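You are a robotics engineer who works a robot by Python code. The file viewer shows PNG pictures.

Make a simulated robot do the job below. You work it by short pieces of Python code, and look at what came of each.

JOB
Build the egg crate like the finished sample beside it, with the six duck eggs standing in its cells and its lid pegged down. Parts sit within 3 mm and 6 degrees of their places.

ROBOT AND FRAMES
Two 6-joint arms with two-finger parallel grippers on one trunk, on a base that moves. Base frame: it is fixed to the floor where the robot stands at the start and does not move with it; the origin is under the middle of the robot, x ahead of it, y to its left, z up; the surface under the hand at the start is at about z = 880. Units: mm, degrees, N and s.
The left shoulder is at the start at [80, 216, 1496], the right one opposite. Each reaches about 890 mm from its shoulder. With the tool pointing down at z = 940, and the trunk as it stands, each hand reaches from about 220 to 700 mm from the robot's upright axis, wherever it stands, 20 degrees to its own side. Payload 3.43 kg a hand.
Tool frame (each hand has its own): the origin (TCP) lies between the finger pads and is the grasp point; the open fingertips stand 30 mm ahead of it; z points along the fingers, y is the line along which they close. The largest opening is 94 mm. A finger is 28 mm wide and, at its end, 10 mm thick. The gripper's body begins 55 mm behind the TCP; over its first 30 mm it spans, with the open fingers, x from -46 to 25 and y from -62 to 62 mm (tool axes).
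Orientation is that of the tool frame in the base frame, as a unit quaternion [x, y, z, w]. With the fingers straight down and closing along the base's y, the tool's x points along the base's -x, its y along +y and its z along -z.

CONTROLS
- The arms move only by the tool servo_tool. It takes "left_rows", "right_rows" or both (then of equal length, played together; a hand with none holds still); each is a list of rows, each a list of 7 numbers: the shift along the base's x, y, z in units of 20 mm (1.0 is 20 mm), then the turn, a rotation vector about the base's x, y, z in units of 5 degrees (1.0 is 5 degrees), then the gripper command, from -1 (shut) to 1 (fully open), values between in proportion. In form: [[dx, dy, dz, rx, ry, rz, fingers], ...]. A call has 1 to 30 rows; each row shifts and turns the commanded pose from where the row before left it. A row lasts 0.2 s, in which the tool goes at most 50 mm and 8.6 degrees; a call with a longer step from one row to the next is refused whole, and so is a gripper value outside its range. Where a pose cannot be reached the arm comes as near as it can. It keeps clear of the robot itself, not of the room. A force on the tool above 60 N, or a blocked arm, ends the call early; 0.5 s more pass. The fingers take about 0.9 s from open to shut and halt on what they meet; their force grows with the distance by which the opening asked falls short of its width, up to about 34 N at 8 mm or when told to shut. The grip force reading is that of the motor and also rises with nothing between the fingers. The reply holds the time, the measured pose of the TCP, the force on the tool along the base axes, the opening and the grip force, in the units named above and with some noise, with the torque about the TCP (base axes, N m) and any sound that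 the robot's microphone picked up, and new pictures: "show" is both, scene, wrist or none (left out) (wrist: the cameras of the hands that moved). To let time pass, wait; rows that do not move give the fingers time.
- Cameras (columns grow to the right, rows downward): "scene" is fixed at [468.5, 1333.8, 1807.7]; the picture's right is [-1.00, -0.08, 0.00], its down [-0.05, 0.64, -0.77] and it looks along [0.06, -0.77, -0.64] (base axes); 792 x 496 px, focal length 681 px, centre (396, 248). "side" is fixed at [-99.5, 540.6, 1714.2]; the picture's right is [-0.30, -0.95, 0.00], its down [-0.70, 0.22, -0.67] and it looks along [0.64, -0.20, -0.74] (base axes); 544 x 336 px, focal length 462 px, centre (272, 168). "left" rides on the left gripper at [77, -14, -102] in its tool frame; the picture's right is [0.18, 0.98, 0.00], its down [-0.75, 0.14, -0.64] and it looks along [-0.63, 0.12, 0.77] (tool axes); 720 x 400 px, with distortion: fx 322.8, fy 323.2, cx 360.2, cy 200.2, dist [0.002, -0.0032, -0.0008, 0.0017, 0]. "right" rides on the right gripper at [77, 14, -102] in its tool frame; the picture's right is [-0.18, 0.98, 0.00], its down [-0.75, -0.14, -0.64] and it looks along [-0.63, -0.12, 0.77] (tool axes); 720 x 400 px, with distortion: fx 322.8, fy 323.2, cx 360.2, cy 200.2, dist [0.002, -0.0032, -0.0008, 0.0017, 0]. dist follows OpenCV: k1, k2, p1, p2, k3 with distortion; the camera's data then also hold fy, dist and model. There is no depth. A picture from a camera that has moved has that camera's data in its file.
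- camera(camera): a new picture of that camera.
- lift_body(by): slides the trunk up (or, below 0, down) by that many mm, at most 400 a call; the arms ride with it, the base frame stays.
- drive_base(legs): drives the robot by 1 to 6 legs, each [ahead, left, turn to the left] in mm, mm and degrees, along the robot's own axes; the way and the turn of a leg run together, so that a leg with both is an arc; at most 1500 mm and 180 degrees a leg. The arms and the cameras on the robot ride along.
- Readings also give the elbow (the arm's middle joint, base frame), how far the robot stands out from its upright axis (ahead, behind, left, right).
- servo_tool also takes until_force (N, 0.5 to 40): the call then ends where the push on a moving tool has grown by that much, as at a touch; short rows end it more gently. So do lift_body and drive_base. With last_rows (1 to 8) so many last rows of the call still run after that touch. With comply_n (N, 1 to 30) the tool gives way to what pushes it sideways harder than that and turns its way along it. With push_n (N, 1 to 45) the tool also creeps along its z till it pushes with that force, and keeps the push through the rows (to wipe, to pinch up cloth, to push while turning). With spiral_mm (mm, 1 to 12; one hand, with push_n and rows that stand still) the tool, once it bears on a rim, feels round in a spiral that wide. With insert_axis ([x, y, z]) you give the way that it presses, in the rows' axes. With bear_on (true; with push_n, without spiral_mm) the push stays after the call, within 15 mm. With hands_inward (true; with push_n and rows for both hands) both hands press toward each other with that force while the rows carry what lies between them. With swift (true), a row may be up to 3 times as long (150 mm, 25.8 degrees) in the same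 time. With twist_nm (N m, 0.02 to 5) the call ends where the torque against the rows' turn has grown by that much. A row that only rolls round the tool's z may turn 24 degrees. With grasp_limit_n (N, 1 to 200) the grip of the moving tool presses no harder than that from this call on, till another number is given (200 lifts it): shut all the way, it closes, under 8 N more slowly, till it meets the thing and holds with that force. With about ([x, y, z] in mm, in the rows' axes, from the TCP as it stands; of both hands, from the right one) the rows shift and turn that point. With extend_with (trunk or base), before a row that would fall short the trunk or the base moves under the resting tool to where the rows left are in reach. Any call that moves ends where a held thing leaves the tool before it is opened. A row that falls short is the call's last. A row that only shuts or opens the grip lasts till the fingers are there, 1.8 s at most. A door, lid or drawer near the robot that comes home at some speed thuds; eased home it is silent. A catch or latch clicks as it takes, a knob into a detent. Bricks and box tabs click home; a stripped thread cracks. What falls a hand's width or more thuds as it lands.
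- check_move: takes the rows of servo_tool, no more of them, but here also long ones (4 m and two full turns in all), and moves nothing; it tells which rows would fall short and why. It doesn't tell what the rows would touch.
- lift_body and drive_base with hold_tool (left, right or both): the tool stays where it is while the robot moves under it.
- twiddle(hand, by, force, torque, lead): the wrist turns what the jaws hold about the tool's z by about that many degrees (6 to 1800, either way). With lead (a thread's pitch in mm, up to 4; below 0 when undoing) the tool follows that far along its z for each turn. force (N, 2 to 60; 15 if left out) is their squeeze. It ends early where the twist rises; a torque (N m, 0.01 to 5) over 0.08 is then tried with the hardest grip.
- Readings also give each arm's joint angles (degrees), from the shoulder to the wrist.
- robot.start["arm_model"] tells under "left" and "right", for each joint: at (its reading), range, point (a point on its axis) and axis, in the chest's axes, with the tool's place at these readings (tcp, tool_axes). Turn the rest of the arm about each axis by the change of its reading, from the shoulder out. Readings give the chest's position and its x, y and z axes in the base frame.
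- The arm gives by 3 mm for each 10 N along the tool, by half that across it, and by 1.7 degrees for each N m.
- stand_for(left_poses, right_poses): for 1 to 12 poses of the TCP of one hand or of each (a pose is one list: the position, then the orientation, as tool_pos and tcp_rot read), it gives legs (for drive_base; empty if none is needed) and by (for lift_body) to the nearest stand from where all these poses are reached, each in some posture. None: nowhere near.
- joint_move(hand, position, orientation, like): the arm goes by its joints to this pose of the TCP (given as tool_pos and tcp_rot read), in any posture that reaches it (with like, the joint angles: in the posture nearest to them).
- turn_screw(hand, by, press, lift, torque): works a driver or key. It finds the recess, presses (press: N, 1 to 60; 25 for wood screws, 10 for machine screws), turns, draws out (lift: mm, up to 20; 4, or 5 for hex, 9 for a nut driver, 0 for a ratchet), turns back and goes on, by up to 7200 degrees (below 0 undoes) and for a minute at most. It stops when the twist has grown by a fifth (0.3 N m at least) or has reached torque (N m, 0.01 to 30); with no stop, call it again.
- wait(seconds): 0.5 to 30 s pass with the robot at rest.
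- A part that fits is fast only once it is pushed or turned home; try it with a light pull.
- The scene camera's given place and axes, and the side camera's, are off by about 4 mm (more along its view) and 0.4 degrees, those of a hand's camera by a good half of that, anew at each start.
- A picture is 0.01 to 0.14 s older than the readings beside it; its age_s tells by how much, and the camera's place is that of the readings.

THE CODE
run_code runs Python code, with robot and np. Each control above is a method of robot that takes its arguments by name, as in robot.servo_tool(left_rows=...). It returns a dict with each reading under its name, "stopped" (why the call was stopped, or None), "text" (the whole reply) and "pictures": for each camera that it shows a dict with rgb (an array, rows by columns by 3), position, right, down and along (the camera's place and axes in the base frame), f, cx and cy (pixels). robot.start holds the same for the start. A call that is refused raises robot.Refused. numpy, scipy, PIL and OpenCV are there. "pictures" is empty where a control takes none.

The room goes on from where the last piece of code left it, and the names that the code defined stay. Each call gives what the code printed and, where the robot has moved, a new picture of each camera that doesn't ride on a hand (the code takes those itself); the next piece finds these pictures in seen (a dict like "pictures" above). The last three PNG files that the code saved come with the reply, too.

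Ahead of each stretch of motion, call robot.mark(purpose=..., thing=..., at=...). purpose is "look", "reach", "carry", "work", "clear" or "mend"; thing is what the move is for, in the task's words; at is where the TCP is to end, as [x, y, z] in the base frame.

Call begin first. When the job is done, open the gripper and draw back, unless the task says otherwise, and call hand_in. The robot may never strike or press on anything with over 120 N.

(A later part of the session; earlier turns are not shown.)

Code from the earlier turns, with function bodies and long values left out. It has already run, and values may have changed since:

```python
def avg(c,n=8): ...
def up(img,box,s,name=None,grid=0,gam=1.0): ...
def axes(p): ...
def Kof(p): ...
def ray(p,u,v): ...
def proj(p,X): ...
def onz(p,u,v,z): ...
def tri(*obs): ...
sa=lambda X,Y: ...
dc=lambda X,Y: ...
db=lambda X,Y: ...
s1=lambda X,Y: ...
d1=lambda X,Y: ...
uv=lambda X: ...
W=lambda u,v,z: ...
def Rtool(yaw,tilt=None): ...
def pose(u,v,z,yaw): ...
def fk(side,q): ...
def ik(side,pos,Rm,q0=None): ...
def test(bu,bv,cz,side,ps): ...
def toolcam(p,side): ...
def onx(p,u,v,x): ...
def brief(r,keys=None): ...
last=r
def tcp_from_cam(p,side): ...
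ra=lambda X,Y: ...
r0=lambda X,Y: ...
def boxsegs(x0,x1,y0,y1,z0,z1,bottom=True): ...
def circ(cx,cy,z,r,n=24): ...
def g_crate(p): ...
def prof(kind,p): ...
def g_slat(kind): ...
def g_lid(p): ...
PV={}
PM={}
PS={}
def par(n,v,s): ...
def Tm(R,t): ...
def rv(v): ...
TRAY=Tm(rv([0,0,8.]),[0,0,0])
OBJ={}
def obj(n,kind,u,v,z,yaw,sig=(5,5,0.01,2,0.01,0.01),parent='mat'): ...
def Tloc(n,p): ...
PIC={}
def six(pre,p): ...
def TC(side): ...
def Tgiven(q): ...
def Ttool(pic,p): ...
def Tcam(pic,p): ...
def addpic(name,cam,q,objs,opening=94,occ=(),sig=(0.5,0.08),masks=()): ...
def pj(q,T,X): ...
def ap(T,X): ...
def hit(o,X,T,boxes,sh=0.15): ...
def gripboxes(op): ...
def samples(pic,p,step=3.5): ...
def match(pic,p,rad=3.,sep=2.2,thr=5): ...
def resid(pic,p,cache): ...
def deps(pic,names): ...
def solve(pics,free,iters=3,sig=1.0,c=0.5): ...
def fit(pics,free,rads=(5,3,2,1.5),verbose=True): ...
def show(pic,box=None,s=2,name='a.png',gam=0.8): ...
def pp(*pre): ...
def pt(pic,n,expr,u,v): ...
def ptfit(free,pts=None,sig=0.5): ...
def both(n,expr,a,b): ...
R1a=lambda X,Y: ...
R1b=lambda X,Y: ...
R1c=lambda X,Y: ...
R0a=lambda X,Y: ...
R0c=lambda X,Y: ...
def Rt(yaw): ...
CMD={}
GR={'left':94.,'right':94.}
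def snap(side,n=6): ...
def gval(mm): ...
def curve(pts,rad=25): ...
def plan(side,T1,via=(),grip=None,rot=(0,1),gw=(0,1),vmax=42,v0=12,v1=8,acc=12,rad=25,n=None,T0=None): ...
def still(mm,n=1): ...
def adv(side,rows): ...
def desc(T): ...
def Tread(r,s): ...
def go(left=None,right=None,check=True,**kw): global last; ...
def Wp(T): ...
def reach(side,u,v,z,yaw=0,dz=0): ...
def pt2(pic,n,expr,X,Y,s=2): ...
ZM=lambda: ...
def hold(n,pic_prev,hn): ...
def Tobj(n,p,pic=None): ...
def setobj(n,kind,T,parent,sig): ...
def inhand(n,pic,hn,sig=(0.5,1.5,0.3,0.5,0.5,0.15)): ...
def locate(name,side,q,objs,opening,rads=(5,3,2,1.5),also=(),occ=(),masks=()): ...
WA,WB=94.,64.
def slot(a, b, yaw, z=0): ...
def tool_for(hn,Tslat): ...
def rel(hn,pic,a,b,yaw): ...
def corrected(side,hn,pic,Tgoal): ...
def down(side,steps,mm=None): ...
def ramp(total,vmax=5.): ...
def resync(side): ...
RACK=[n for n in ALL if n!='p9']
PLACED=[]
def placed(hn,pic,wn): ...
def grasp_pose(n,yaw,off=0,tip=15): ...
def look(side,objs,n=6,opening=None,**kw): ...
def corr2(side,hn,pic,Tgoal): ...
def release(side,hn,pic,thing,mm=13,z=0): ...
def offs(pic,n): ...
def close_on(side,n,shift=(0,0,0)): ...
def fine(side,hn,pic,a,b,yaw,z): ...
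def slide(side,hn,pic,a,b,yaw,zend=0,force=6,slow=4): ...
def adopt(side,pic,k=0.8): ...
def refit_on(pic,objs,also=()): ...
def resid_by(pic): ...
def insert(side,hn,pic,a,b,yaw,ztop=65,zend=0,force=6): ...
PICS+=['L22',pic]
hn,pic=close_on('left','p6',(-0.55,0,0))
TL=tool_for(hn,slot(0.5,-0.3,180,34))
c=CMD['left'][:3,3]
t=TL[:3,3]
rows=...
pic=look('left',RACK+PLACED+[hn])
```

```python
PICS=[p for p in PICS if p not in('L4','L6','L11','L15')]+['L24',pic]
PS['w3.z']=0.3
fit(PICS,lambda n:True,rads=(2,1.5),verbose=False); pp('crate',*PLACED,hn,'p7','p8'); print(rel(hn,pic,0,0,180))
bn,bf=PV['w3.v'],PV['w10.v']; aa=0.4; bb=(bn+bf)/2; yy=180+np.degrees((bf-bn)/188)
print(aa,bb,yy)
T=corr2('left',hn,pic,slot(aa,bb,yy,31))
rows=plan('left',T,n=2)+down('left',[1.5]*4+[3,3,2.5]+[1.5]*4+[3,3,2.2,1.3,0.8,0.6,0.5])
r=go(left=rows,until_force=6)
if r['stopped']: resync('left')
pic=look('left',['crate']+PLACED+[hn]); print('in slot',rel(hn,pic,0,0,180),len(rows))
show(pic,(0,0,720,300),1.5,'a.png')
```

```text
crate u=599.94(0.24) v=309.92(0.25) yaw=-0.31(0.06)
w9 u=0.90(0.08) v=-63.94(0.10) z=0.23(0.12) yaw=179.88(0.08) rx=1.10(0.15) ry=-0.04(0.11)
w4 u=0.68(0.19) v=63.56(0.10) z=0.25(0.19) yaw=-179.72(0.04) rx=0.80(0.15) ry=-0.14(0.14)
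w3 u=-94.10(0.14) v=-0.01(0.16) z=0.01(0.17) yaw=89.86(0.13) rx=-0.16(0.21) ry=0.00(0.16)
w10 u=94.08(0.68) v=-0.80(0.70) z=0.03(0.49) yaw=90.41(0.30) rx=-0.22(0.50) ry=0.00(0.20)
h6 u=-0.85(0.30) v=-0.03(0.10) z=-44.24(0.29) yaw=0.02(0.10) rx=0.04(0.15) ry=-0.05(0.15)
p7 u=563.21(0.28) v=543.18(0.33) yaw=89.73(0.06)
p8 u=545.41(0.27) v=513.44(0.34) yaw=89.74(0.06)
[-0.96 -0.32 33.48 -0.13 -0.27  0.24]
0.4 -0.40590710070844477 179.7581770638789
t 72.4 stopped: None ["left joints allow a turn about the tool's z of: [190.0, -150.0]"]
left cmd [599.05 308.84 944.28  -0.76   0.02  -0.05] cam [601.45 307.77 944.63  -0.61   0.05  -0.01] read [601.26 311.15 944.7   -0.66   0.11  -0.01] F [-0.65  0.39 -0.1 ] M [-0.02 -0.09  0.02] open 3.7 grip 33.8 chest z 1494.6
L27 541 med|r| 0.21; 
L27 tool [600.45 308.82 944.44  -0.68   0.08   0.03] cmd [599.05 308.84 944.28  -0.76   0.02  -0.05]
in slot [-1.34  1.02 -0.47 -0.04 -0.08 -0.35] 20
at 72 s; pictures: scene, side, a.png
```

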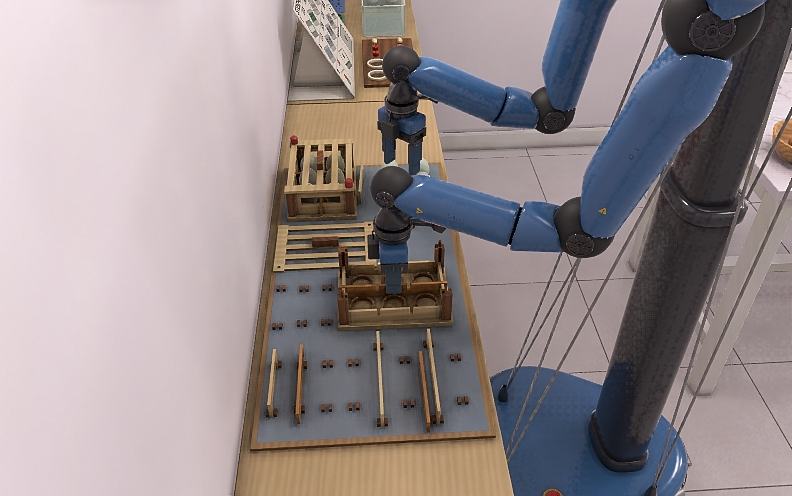

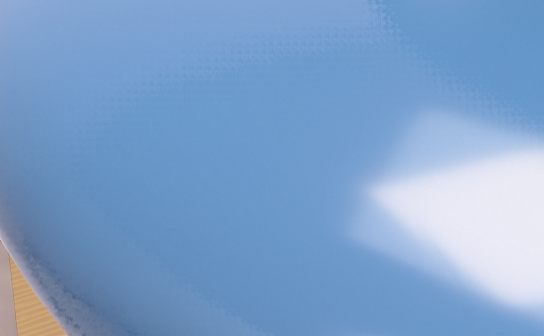

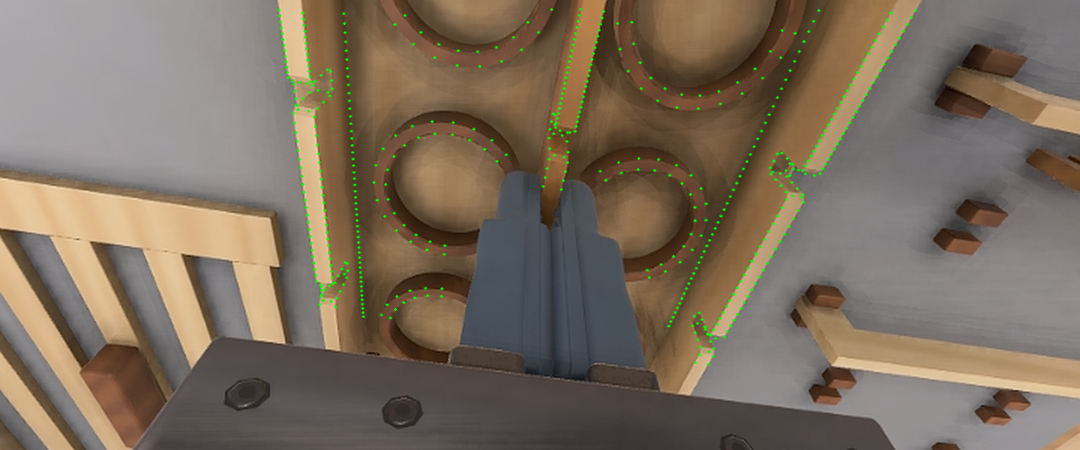

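```python
wn='w6'; placed(hn,pic,wn); PV['w6.z']=PM['w6.z']=0; PICS.append(pic); adopt('left',pic,0.5)
for k,dv in(('u',-0.5),('v',0.7)): PV['w6.'+k]+=dv; PM['w6.'+k]+=dv
robot.mark(purpose='clear',thing='long divider of the crate',at=Wp(CMD['left']))
rows=still(0)+still(12); rows[0][:3]=[float(x) for x in TRAY[:3,:3]@np.array([-0.5,0.7,0])/20]
go(left=rows,check=False)
TL=grasp_pose('p2',-90,off=32,tip=15.5); TL[0,3]+=0.5; c=CMD['left'][:3,3]; t=TL[:3,3]
robot.mark(purpose='reach',thing='first cross divider of the crate',at=Wp(TL))
rows=plan('left',TL,via=[(c[0],c[1],1000),(640,440,1010),(t[0],t[1],985)],grip=18,gw=(0.2,0.6),rot=(0.12,0.85),rad=[30,50,28],v0=8,v1=4,acc=10); print(len(rows))
r=go(left=rows)
pic=look('left',RACK+PLACED); d=offs(pic,'p2')
show(pic,(0,0,720,300),1.5,'a.png')
```

```text
t 73.3 stopped: None ["left joints allow a turn about the tool's z of: [190.0, -150.0]"]
left cmd [599.25 309.53 944.36  -0.76   0.02  -0.05] cam [600.15 310.31 944.13  -0.65   0.16   0.  ] read [600.32 310.98 942.4   -0.66   0.11  -0.01] F [-0.61  0.69 -1.2 ] M [-0.05 -0.05 -0.02] open 11.7 grip 0.0 chest z 1494.5
18
t 77.4 stopped: None ["left joints allow a turn about the tool's z of: [70.0, -270.0]"]
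left cmd [771.16 544.54 934.21 -90.2    0.     0.  ] cam [771.5  543.43 935.01 -89.92   0.05   0.06] read [772.96 544.93 934.2  -89.81  -0.06   0.25] F [-0.11  0.62  0.6 ] M [-0.   -0.03  0.  ] open 18.0 grip 0.1 chest z 1494.5
L28 324 med|r| 0.13; 
L28 tool [771.33 543.84 933.62 -89.96   0.03   0.19] cmd [771.16 544.54 934.21 -90.2    0.     0.  ]
p2 in tool [-31.33  -0.66  44.9 ] lateral shift to centre [-0.68  0.    0.  ]
at 77 s; pictures: scene, side, a.png
```

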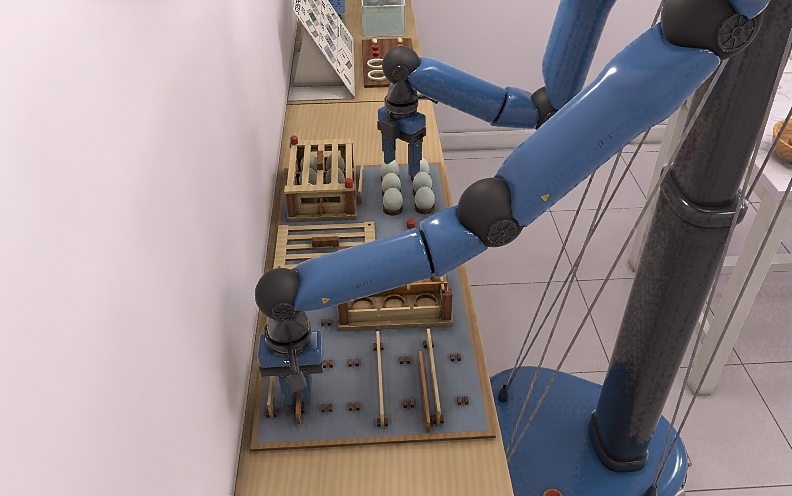

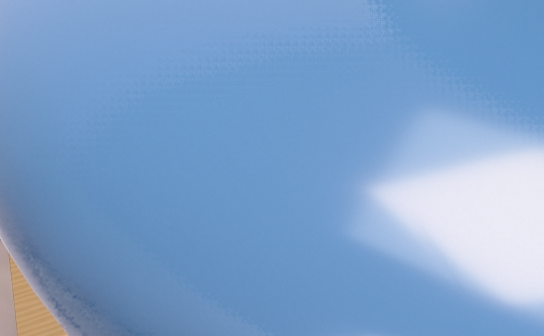

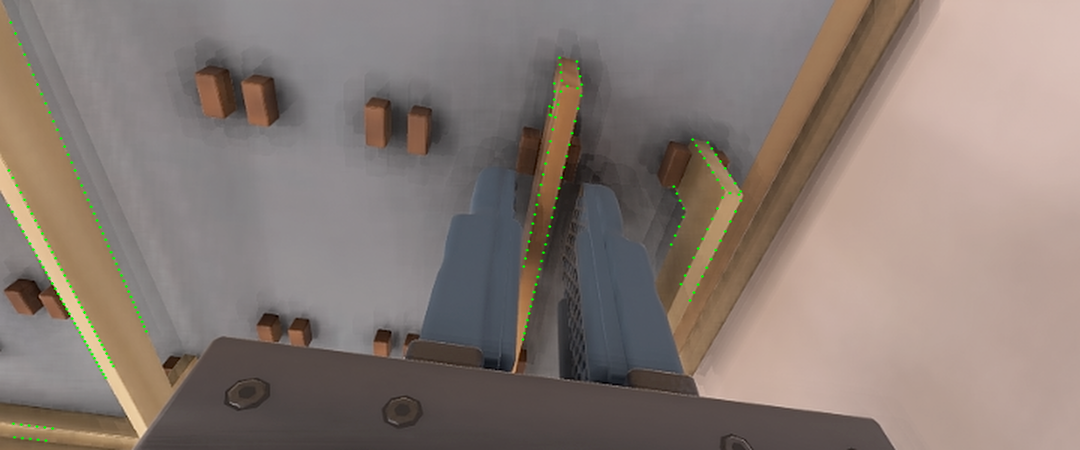

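```python
hn,pic=close_on('left','p2',(-0.6,0,0)); adopt('left',pic,0.5)
TL=tool_for(hn,slot(30.8,-0.2,90,34)); print(desc(TL)); c=CMD['left'][:3,3]; t=TL[:3,3]
robot.mark(purpose='carry',thing='first cross divider of the crate',at=Wp(tool_for(hn,slot(30.8,-0.2,90,0))))
rows=plan('left',TL,via=[(c[0],c[1],1000),(t[0]+8,500,1005),(t[0],t[1],1000)],rot=(0.17,0.72),rad=[30,60,18],v0=8,v1=4,acc=9); print(len(rows))
r=go(left=rows)
pic=look('left',RACK+PLACED+[hn]); print(rel(hn,pic,30,0,90))
show(pic,(0,0,720,300),2,'a.png')
```

```text
t 78.2 stopped: None ["left joints allow a turn about the tool's z of: [70.0, -270.0]"]
left cmd [770.56 544.54 934.21 -90.2    0.     0.  ] cam [770.35 544.33 933.7  -90.07   0.06   0.1 ] read [772.54 545.49 933.4  -89.81  -0.06   0.25] F [-0.08 -0.59  0.7 ] M [-0.03  0.03 -0.01] open 4.1 grip 33.9 chest z 1494.5
L29 264 med|r| 0.10; 
L29 tool [770.69 543.82 933.02 -89.99   0.04   0.14] cmd [770.56 544.54 934.21 -90.2    0.     0.  ]
before shutting [-31.31   0.04 -44.3   -0.21  -0.14   0.04]
L29 306 med|r| 0.10; 
h2 u=-31.35(0.24) v=-0.00(0.11) z=-44.29(0.29) yaw=-0.00(0.10) rx=-0.02(0.18) ry=0.03(0.15)
[630.92 340.88 978.98 -90.31   0.03   0.02]
13
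t 81.2 stopped: None ["left joints allow a turn about the tool's z of: [90.0, -240.0]"]
left cmd [630.92 340.88 978.98 -90.31   0.03   0.02] cam [630.   341.75 979.16 -90.4    0.14  -0.16] read [631.63 342.63 978.   -90.46   0.07  -0.09] F [-0.84  0.52  0.4 ] M [-0.01  0.04  0.02] open 4.1 grip 33.6 chest z 1494.5
L30 1124 med|r| 0.41; 
L30 tool [629.66 341.11 977.55 -90.37   0.19   0.02] cmd [630.92 340.88 978.98 -90.31   0.03   0.02]
[ 0.15  0.5  32.48  0.01 -0.16 -0.06]
at 81 s; pictures: scene, side, a.png
```

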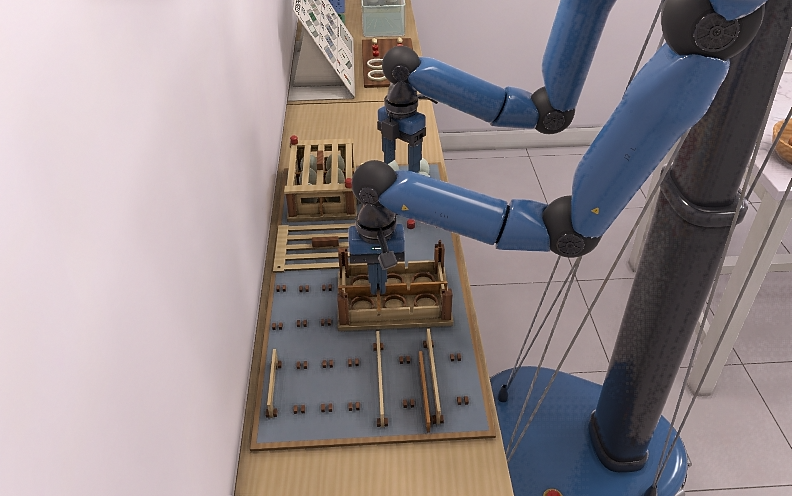

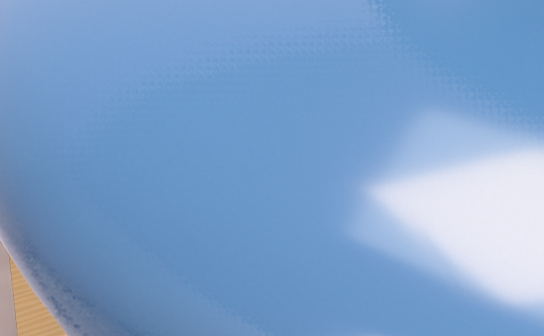

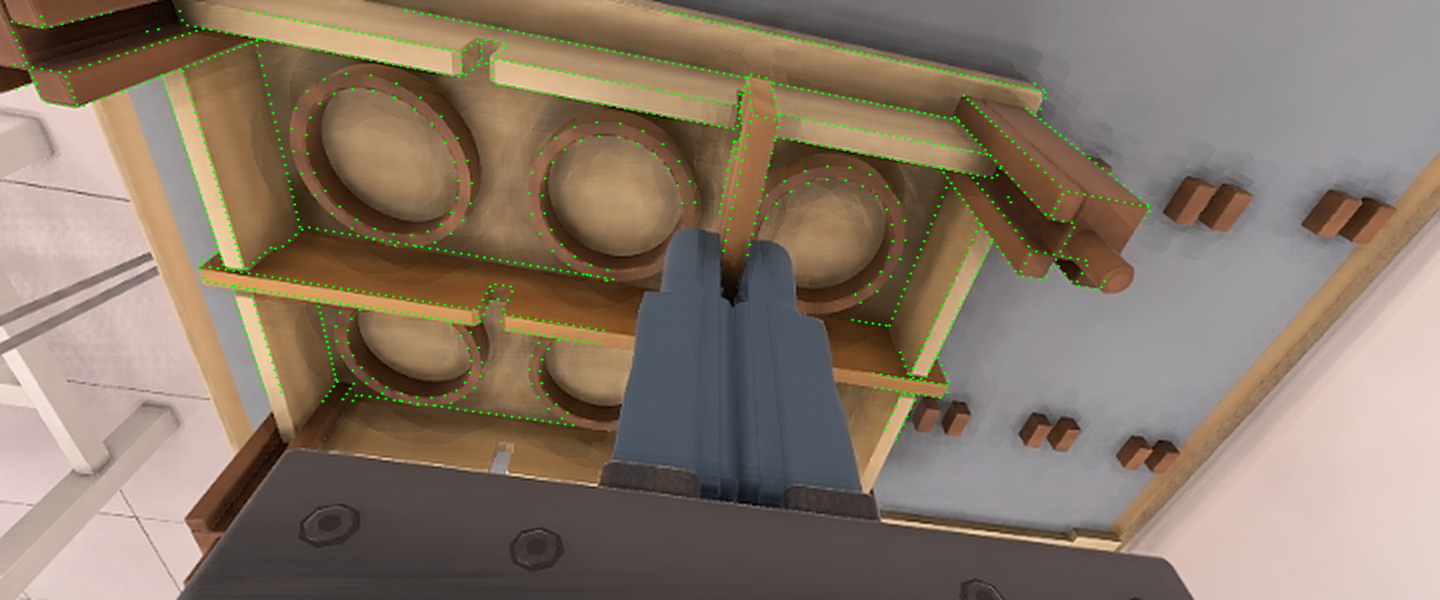

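```python
def renew(n,sig=(0.6,0.6,0.3,0.25,0.7,0.15)):
    """the placed part may have been nudged: give later pictures a copy of their own"""
    m=n+'b'; T=Tloc(n,PV); setobj(m,OBJ[n]['kind'],T,'crate',sig); PLACED[PLACED.index(n)]=m; return m
for n in('w3','w10','w6'): renew(n)
refit_on(pic,['crate']+PLACED+[hn],also=('w3b','w10b','w6b')); resid_by(pic)
PICS.append(pic); fit(PICS,lambda n:True,rads=(2,1.5),verbose=False); resid_by(pic); pp('crate',*PLACED,hn); print(rel(hn,pic,30,0,90))
show(pic,(80,0,600,260),2.7,'a.png')
```

```text
L30 1143 med|r| 0.22; 
{'crate': (416, 0.29), 'w9': (23, 0.44), 'w4': (293, 0.22), 'w3b': (112, 0.12), 'w10b': (79, 0.12), 'w6b': (180, 0.18), 'h2': (40, 0.32)}
{'crate': (418, 0.23), 'w9': (23, 0.38), 'w4': (293, 0.18), 'w3b': (112, 0.11), 'w10b': (79, 0.12), 'w6b': (178, 0.18), 'h2': (40, 0.25)}
crate u=600.06(0.23) v=309.90(0.23) yaw=-0.31(0.05)
w9 u=0.88(0.08) v=-63.94(0.10) z=0.21(0.11) yaw=179.88(0.08) rx=1.02(0.14) ry=-0.05(0.10)
w4 u=0.27(0.11) v=63.71(0.08) z=0.08(0.12) yaw=-179.73(0.03) rx=0.56(0.11) ry=-0.14(0.09)
w3b u=-93.82(0.27) v=-0.45(0.36) z=-0.01(0.28) yaw=89.97(0.14) rx=0.44(0.40) ry=-0.03(0.14)
w10b u=94.76(0.28) v=-0.82(0.43) z=0.10(0.29) yaw=90.18(0.18) rx=-0.46(0.47) ry=-0.04(0.15)
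w6b u=0.89(0.20) v=-1.12(0.20) z=0.05(0.24) yaw=179.84(0.11) rx=0.55(0.33) ry=-0.10(0.13)
h2 u=-31.57(0.28) v=0.01(0.12) z=-44.27(0.29) yaw=0.01(0.10) rx=0.01(0.18) ry=0.03(0.15)
[ 0.    0.29 32.95 -0.14 -0.12 -0.03]
at 81 s; pictures: a.png
```

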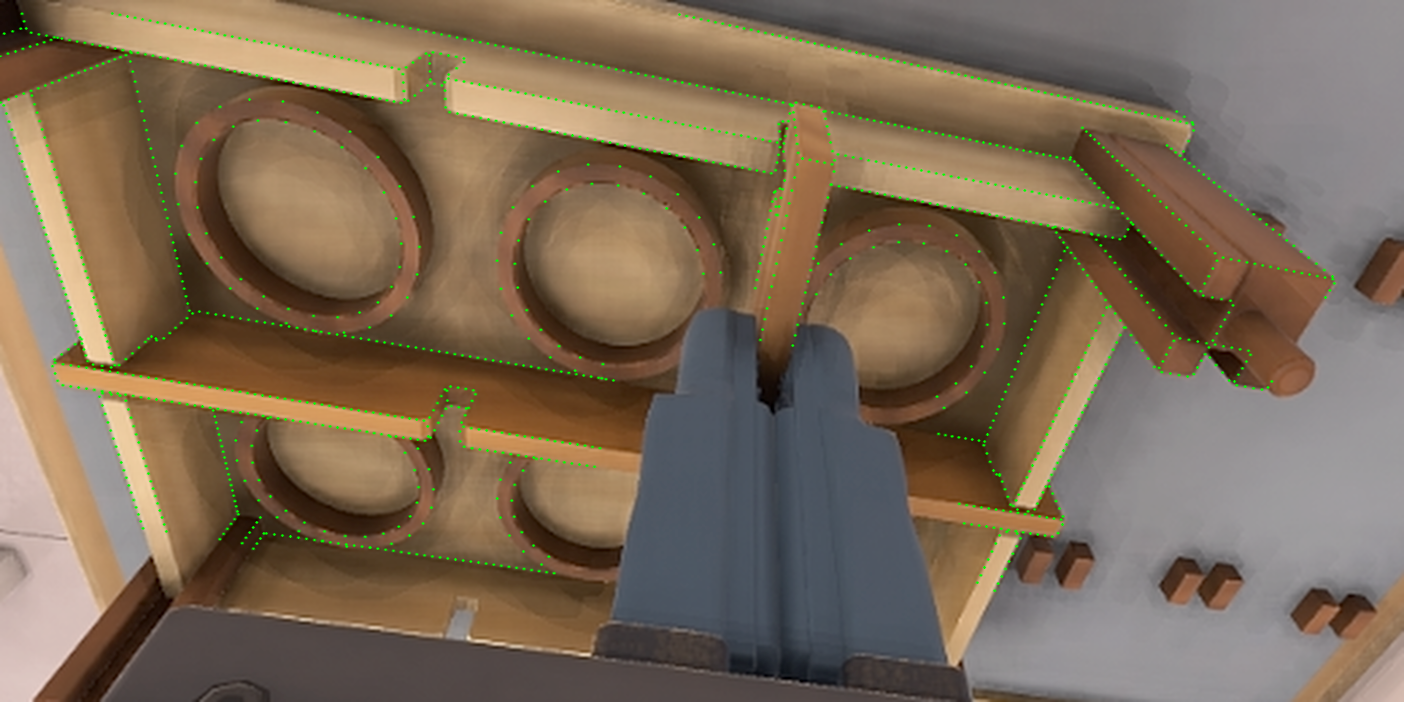

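```python
def lower_div(side,hn,pic,a,b,yaw):
    T=corr2(side,hn,pic,slot(a,b,yaw,31))
    rows=plan(side,T,n=2)+down(side,[1.5]*4+[3,3,2.5]+[1.5]*4+[3,3,2.2,1.3,0.8,0.6,0.5])
    r=go(**{side:rows},until_force=6)
    if r['stopped']: resync(side)
    pic=look(side,['crate']+PLACED+[hn]); print('in slot',rel(hn,pic,a,b,yaw),len(rows)); return pic
pic=lower_div('left',hn,pic,30.5,-0.3,90.15)
show(pic,(0,0,720,300),1.5,'a.png')
```

```text
t 85.4 stopped: None ["left joints allow a turn about the tool's z of: [90.0, -240.0]"]
left cmd [631.61 340.57 945.13 -90.13   0.03   0.02] cam [631.57 340.94 945.63 -90.1    0.01  -0.18] read [632.13 341.14 945.4  -90.05   0.15  -0.17] F [-0.69  0.1   0.1 ] M [-0.04  0.03 -0.05] open 4.1 grip 33.8 chest z 1494.5
L31 1193 med|r| 0.33; 
L31 tool [630.74 340.24 945.27 -89.94   0.01  -0.18] cmd [631.61 340.57 945.13 -90.13   0.03   0.02]
in slot [-0.76 -0.34  0.42 -0.17  0.02  0.23] 20
at 85 s; pictures: scene, side, a.png
```

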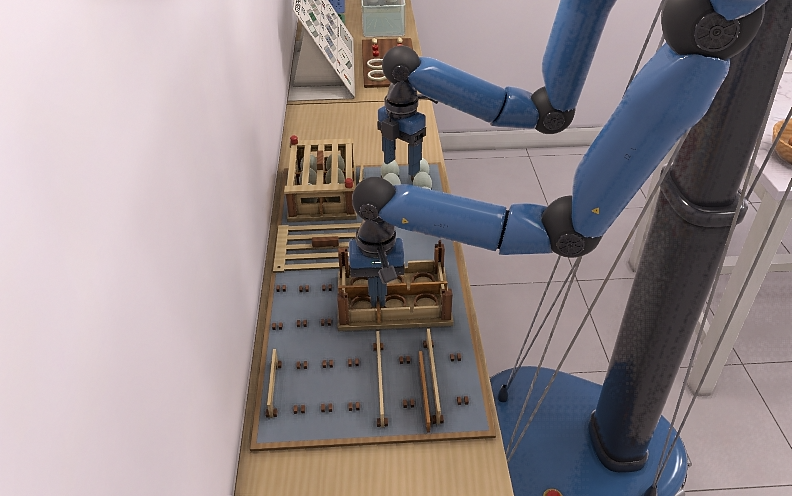

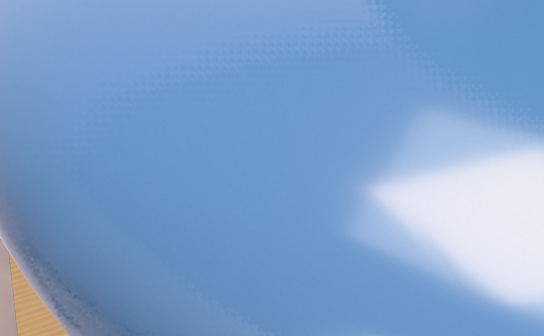

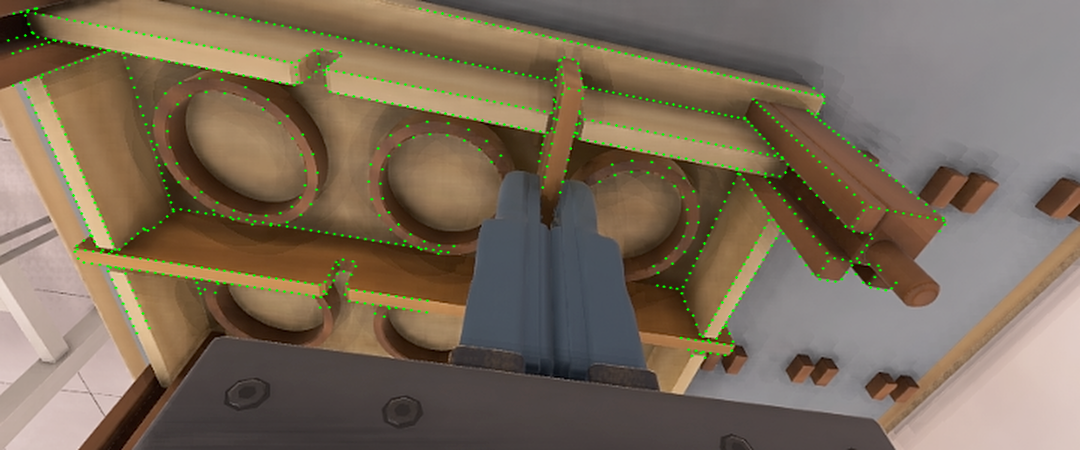

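```python
release('left',hn,pic,'first cross divider of the crate',mm=12); adopt('left',pic,0.6)
TL=grasp_pose('p7',-90,off=32,tip=41); TL[0,3]+=0.4; c=CMD['left'][:3,3]; t=TL[:3,3]
robot.mark(purpose='reach',thing='second cross divider of the crate',at=Wp(grasp_pose('p7',-90,off=32,tip=16)))
rows=plan('left',TL,via=[(c[0],c[1],992),(600,450,995),(t[0],t[1],985)],grip=8.8,gw=(0.25,0.5),rot=(0.12,0.85),rad=[25,50,20],v0=8,v1=4,acc=10); print(len(rows))
r=go(left=rows)
pic=look('left',RACK+PLACED,n=10); d=offs(pic,'p7'); resid_by(pic)
show(pic,(240,0,520,260),4,'a.png')
```

```text
t 86.3 stopped: None ["left joints allow a turn about the tool's z of: [90.0, -240.0]"]
left cmd [631.61 340.57 945.13 -90.13   0.03   0.02] cam [630.92 341.19 945.08 -90.05   0.2   -0.19] read [631.31 340.35 945.   -90.05   0.08  -0.09] F [-0.8  -0.69 -0.1 ] M [-0.01  0.   -0.01] open 11.8 grip 0.1 chest z 1494.5
11
t 88.9 stopped: None ["left joints allow a turn about the tool's z of: [60.0, -280.0]"]
left cmd [563.82 575.17 959.6  -90.26   0.    -0.  ] cam [562.33 573.99 959.26 -90.14   0.18  -0.01] read [564.27 574.66 958.7  -89.97   0.09   0.08] F [ 0.34 -0.45 -0.3 ] M [-0.04  0.01  0.02] open 9.7 grip 0.0 chest z 1494.5
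L32 275 med|r| 0.11; 
L32 tool [563.04 574.01 958.88 -90.09   0.25   0.03] cmd [563.82 575.17 959.6  -90.26   0.    -0.  ]
p7 in tool [-31.14   0.33  70.14] lateral shift to centre [ 0.38 -0.   -0.  ]
{'p1': (91, 0.13), 'p5': (104, 0.06), 'p7': (43, 0.14), 'p8': (37, 0.27)}
at 89 s; pictures: scene, side, a.png
```

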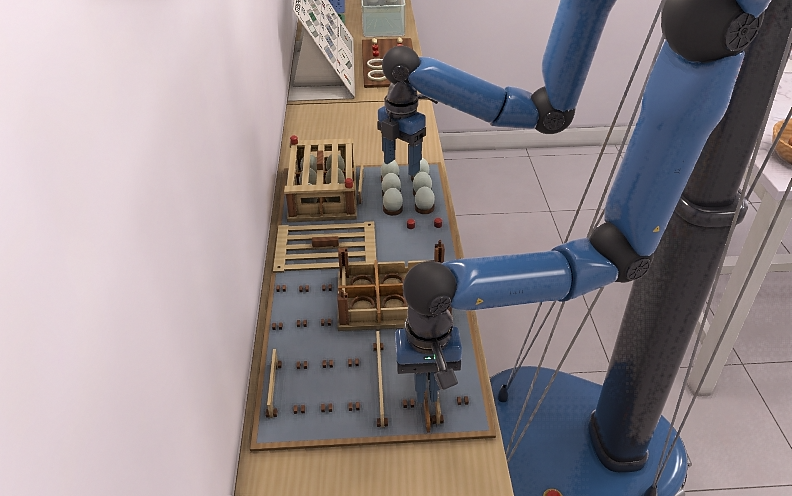

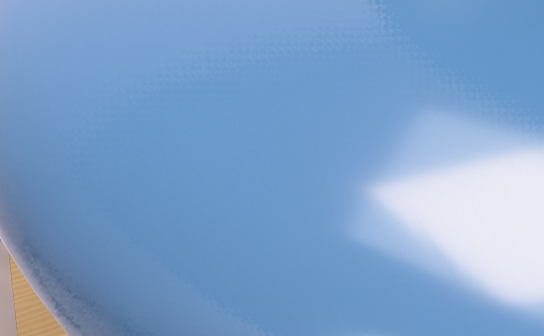

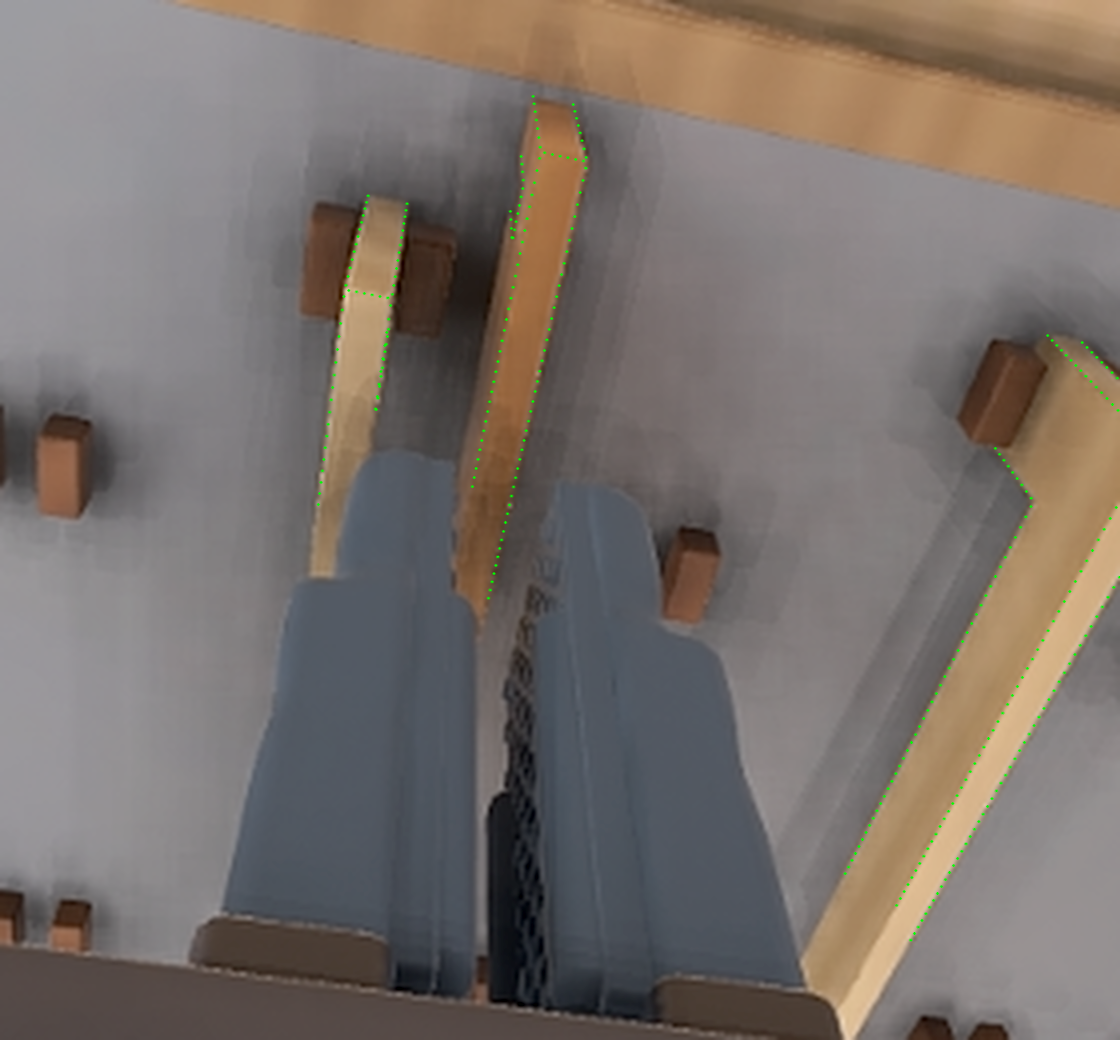

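```python
def camq(pic):
    q=dict(PIC[pic]['q']); T=Tcam(pic,PV); q['position']=T[:3,3]; q['right'],q['down'],q['along']=T[:3,0],T[:3,1],T[:3,2]; return q
def camq_tool(pic):
    q=dict(PIC[pic]['q']); T=np.linalg.inv(Ttool(pic,PV))@Tcam(pic,PV); q['position']=T[:3,3]; q['right'],q['down'],q['along']=T[:3,0],T[:3,1],T[:3,2]; return q
qt=camq_tool(pic); print(qt['position'])
for X,Y in[(338,572),(344,520),(357,478),(372,457),(453,462),(452,520),(562,484),(610,487),(645,520),(659,570),(662,612)]: print((X,Y),onx(qt,240+X/4,Y/4,14))
Ti=np.linalg.inv(Ttool(pic,PV))
for n,x,y,z in[('p8',50,-2.5,36.5),('p8',75,-2.5,36.5),('p7',18,2.5,28.5),('p7',46,2.5,28.5),('p7',32,-2.5,28.5)]: print(n,ap(Ti@Tobj(n,PV),np.array([[x,y,z]]))[0])
```

```text
[  74.68  -14.   -102.26]
(338, 572) [ 14.   -15.87   1.88]
(344, 520) [ 14.   -16.15  11.84]
(357, 478) [ 14.   -15.58  21.2 ]
(372, 457) [ 14.   -14.39  26.65]
(453, 462) [14.   -5.69 28.91]
(452, 520) [14.   -5.55 15.65]
(562, 484) [14.    6.4  28.25]
(610, 487) [14.   11.89 29.62]
(645, 520) [14.   15.24 23.1 ]
(659, 570) [14.   15.64 12.6 ]
(662, 612) [14.   15.05  4.4 ]
p8 [-10.76 -14.8   33.74]
p8 [ 14.24 -14.73  33.84]
p7 [-13.01  -2.13  41.72]
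p7 [14.99 -2.05 41.84]
p7 [ 0.98  2.91 41.78]
at 89 s; pictures: none, as the robot has not moved
```

```python
T=CMD['left'].copy(); T[0,3]+=1.8; T[1,3]+=0.7; T[2,3]-=1.5
r=go(left=plan('left',T,n=2)+down('left',[2.0]*4),until_force=4,check=False)
if r['stopped']: resync('left')
pic=look('left',RACK+PLACED,n=10)
Ti=np.linalg.inv(Ttool(pic,PV))
for n,x,y,z in[('p8',50,-2.5,36.5),('p8',75,-2.5,36.5),('p7',18,2.5,28.5),('p7',46,2.5,28.5),('p7',32,-2.5,28.5)]: print(n,ap(Ti@Tobj(n,PV),np.array([[x,y,z]]))[0])
show(pic,(280,0,480,200),4,'a.png')
```

```text
t 90.4 stopped: None ["left joints allow a turn about the tool's z of: [60.0, -280.0]"]
left cmd [565.62 575.87 950.1  -90.26   0.    -0.  ] cam [565.5  576.48 951.05 -90.04   0.27  -0.06] read [566.89 577.52 950.3  -89.97   0.16  -0.01] F [ 0.11  0.09 -0.4 ] M [0.   0.01 0.02] open 9.7 grip 0.2 chest z 1494.5
L33 247 med|r| 0.11; 
L33 tool [566.01 576.28 950.8  -90.06   0.31  -0.02] cmd [565.62 575.87 950.1  -90.26   0.    -0.  ]
p8 [-13.02 -17.81  25.62]
p8 [ 11.98 -17.72  25.75]
p7 [-15.28  -5.15  33.61]
p7 [12.72 -5.05 33.76]
p7 [-1.3  -0.1  33.69]
at 90 s; pictures: scene, side, a.png
```

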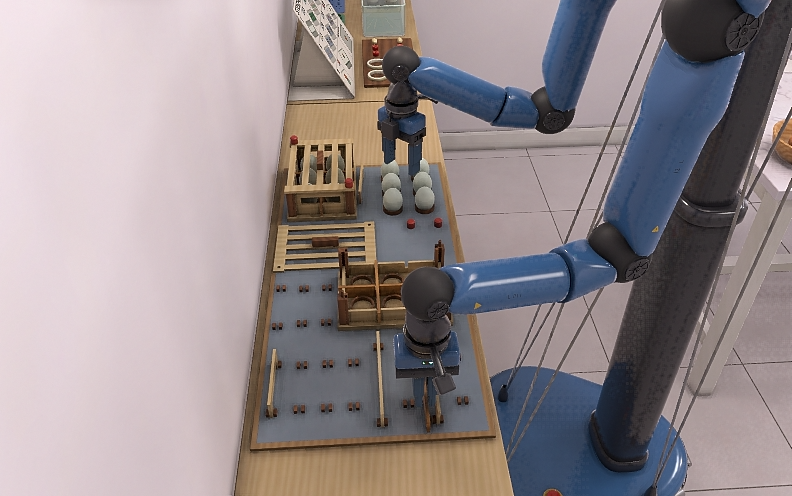

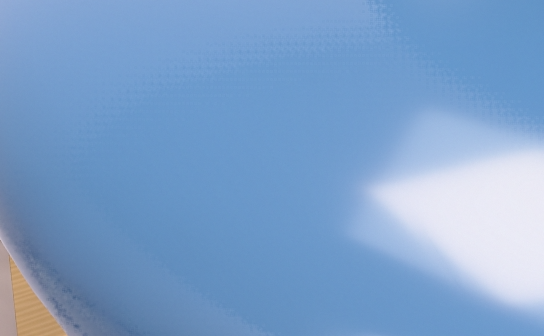

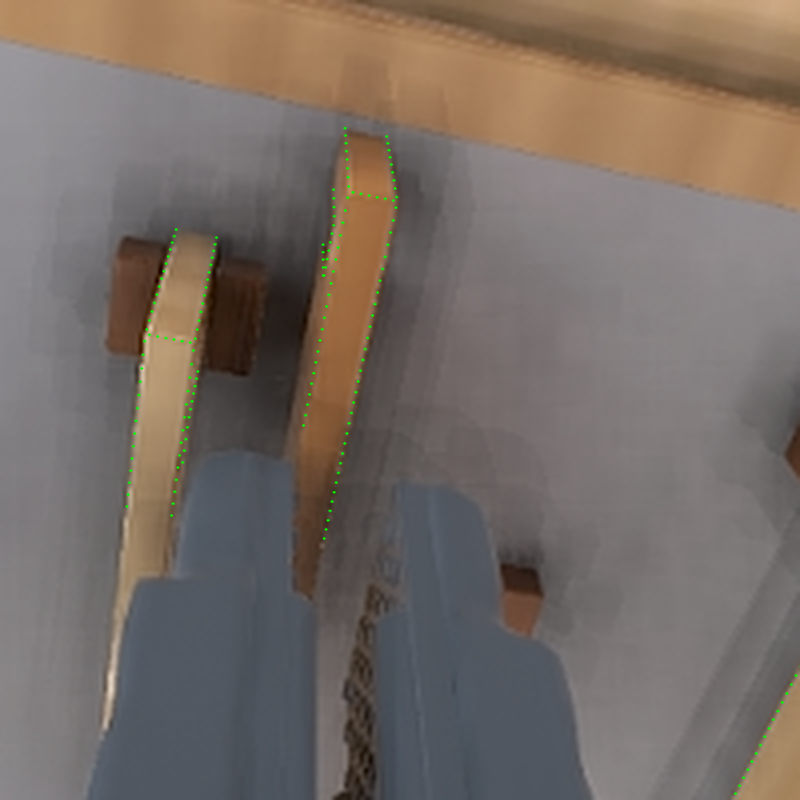

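```python
T=CMD['left'].copy(); T[0,3]-=1.2; T[2,3]-=2
r=go(left=plan('left',T,n=1),until_force=4,check=False)
if r['stopped']: resync('left')
def gapinfo():
    pic=look('left',RACK+PLACED,n=10); Ti=np.linalg.inv(Ttool(pic,PV))
    for n,x,y,z in[('p8',62,-2.5,36.5),('p7',32,2.5,28.5),('p7',32,-2.5,28.5)]: print(n,ap(Ti@Tobj(n,PV),np.array([[x,y,z]]))[0])
    return pic
pic=gapinfo()
```

```text
t 91.0 stopped: None ["left joints allow a turn about the tool's z of: [60.0, -280.0]"]
left cmd [564.42 575.87 948.1  -90.26   0.    -0.  ] cam [564.19 576.43 946.51 -90.07   0.25  -0.14] read [565.96 577.35 948.1  -89.97   0.16  -0.01] F [-0.08 -0.59  0.2 ] M [-0.03 -0.02 -0.02] open 9.7 grip 0.0 chest z 1494.5
L34 239 med|r| 0.11; 
L34 tool [564.73 576.16 947.44 -90.05   0.3   -0.04] cmd [564.42 575.87 948.1  -90.26   0.    -0.  ]
p8 [ -0.88 -16.49  22.33]
p7 [-1.14 -3.82 30.33]
p7 [-1.16  1.18 30.34]
at 91 s; pictures: scene, side
```

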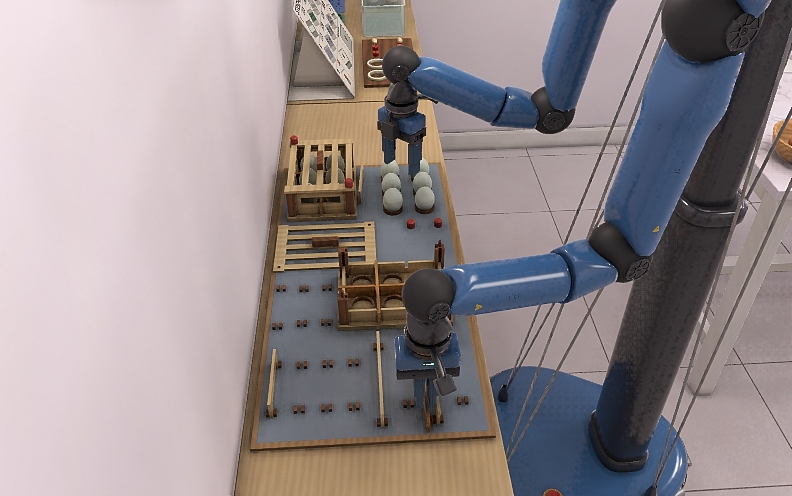

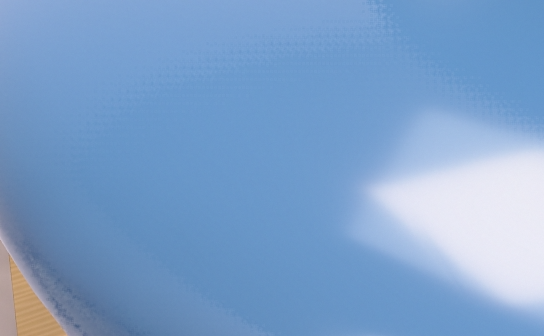

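```python
r=go(left=down('left',[1.2,1.2,2.5,3,3,2]),until_force=4,check=False)
if r['stopped']: resync('left')
pic=gapinfo(); d=offs(pic,'p7')
```

```text
t 92.5 stopped: None ["left joints allow a turn about the tool's z of: [60.0, -280.0]"]
left cmd [564.42 575.87 935.2  -90.26   0.    -0.  ] cam [565.14 576.58 935.5  -90.03   0.3   -0.02] read [566.45 577.28 934.7  -89.97   0.17   0.15] F [-0.17  0.23 -0.2 ] M [ 0.02 -0.04 -0.04] open 9.7 grip 0.1 chest z 1494.5
L35 240 med|r| 0.11; 
L35 tool [564.92 575.35 935.23 -90.04   0.31   0.03] cmd [564.42 575.87 935.2  -90.26   0.    -0.  ]
p8 [ -0.01 -16.66  10.13]
p7 [-0.27 -3.99 18.12]
p7 [-0.29  1.01 18.12]
p7 in tool [-32.44  -1.59  46.45] lateral shift to centre [-1.5   0.01  0.  ]
at 92 s; pictures: scene, side
```

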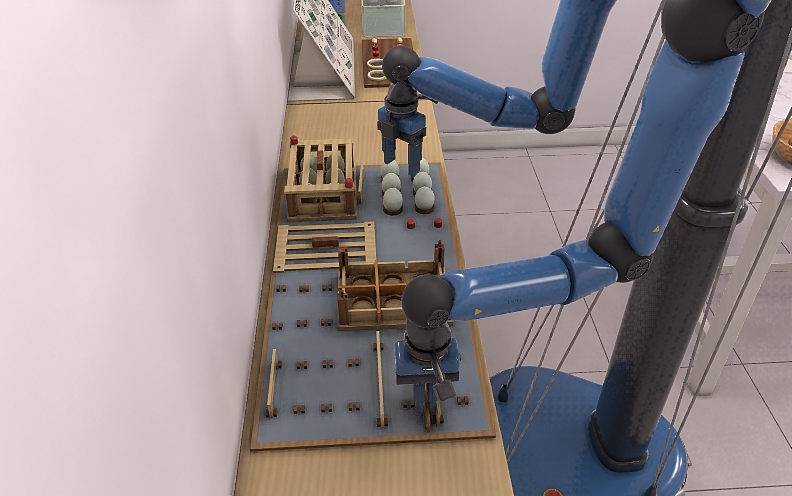

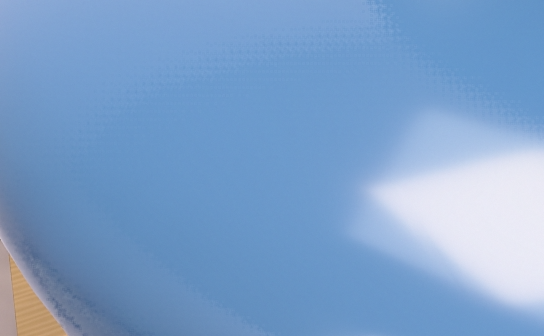

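```python
GR['left']=0
hn,pic=close_on('left','p7',(-0.8,0,0)); adopt('left',pic,0.5); print(last['left_opening'])
show(pic,(280,0,480,200),3,'b.png')
if last['left_opening']>2.5:
    TL=tool_for(hn,slot(-29.4,-0.5,90,34)); print(desc(TL)); c=CMD['left'][:3,3]; t=TL[:3,3]
    robot.mark(purpose='carry',thing='second cross divider of the crate',at=Wp(tool_for(hn,slot(-29.4,-0.5,90,0))))
    rows=plan('left',TL,via=[(c[0]+1.5,c[1],1002),(t[0],t[1],1002)],rot=(0.25,0.72),rad=[25,20],v0=6,v1=4,acc=8); print(len(rows))
    r=go(left=rows)
    pic=look('left',RACK+PLACED+[hn]); print(rel(hn,pic,-30,0,90))
    show(pic,(0,0,720,300),2,'a.png')
```

```text
t 93.4 stopped: None ["left joints allow a turn about the tool's z of: [60.0, -280.0]"]
left cmd [563.62 575.87 935.2  -90.26   0.    -0.  ] cam [562.96 575.55 934.67 -90.06   0.38   0.13] read [564.52 576.44 934.6  -89.97   0.17   0.15] F [-0.24 -0.27  0.1 ] M [ 0.    0.02 -0.02] open 3.8 grip 33.7 chest z 1494.5
L36 199 med|r| 0.11; 
L36 tool [563.58 575.39 934.58 -90.04   0.35   0.04] cmd [563.62 575.87 935.2  -90.26   0.    -0.  ]
before shutting [-32.5    0.25 -45.78  -0.23  -0.04   0.35]
L36 236 med|r| 0.12; 
h7 u=-32.72(0.26) v=-0.03(0.12) z=-45.74(0.29) yaw=-0.01(0.10) rx=0.07(0.18) ry=0.33(0.15)
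3.8
[570.74 342.01 980.49 -90.3    0.33  -0.07]
12
t 96.3 stopped: None ["left joints allow a turn about the tool's z of: [100.0, -240.0]"]
left cmd [570.74 342.01 980.49 -90.3    0.33  -0.07] cam [571.62 342.55 979.71 -90.     0.21   0.02] read [571.28 343.64 981.7  -89.97   0.16  -0.01] F [-0.18 -0.58 -0.5 ] M [-0.03 -0.04  0.01] open 3.8 grip 34.2 chest z 1494.5
L37 1186 med|r| 0.28; 
L37 tool [570.36 342.09 980.29 -89.97   0.23   0.17] cmd [570.74 342.01 980.49 -90.3    0.33  -0.07]
[-0.51 -0.22 33.85  0.24  0.11  0.33]
at 96 s; pictures: scene, side, b.png, a.png
```

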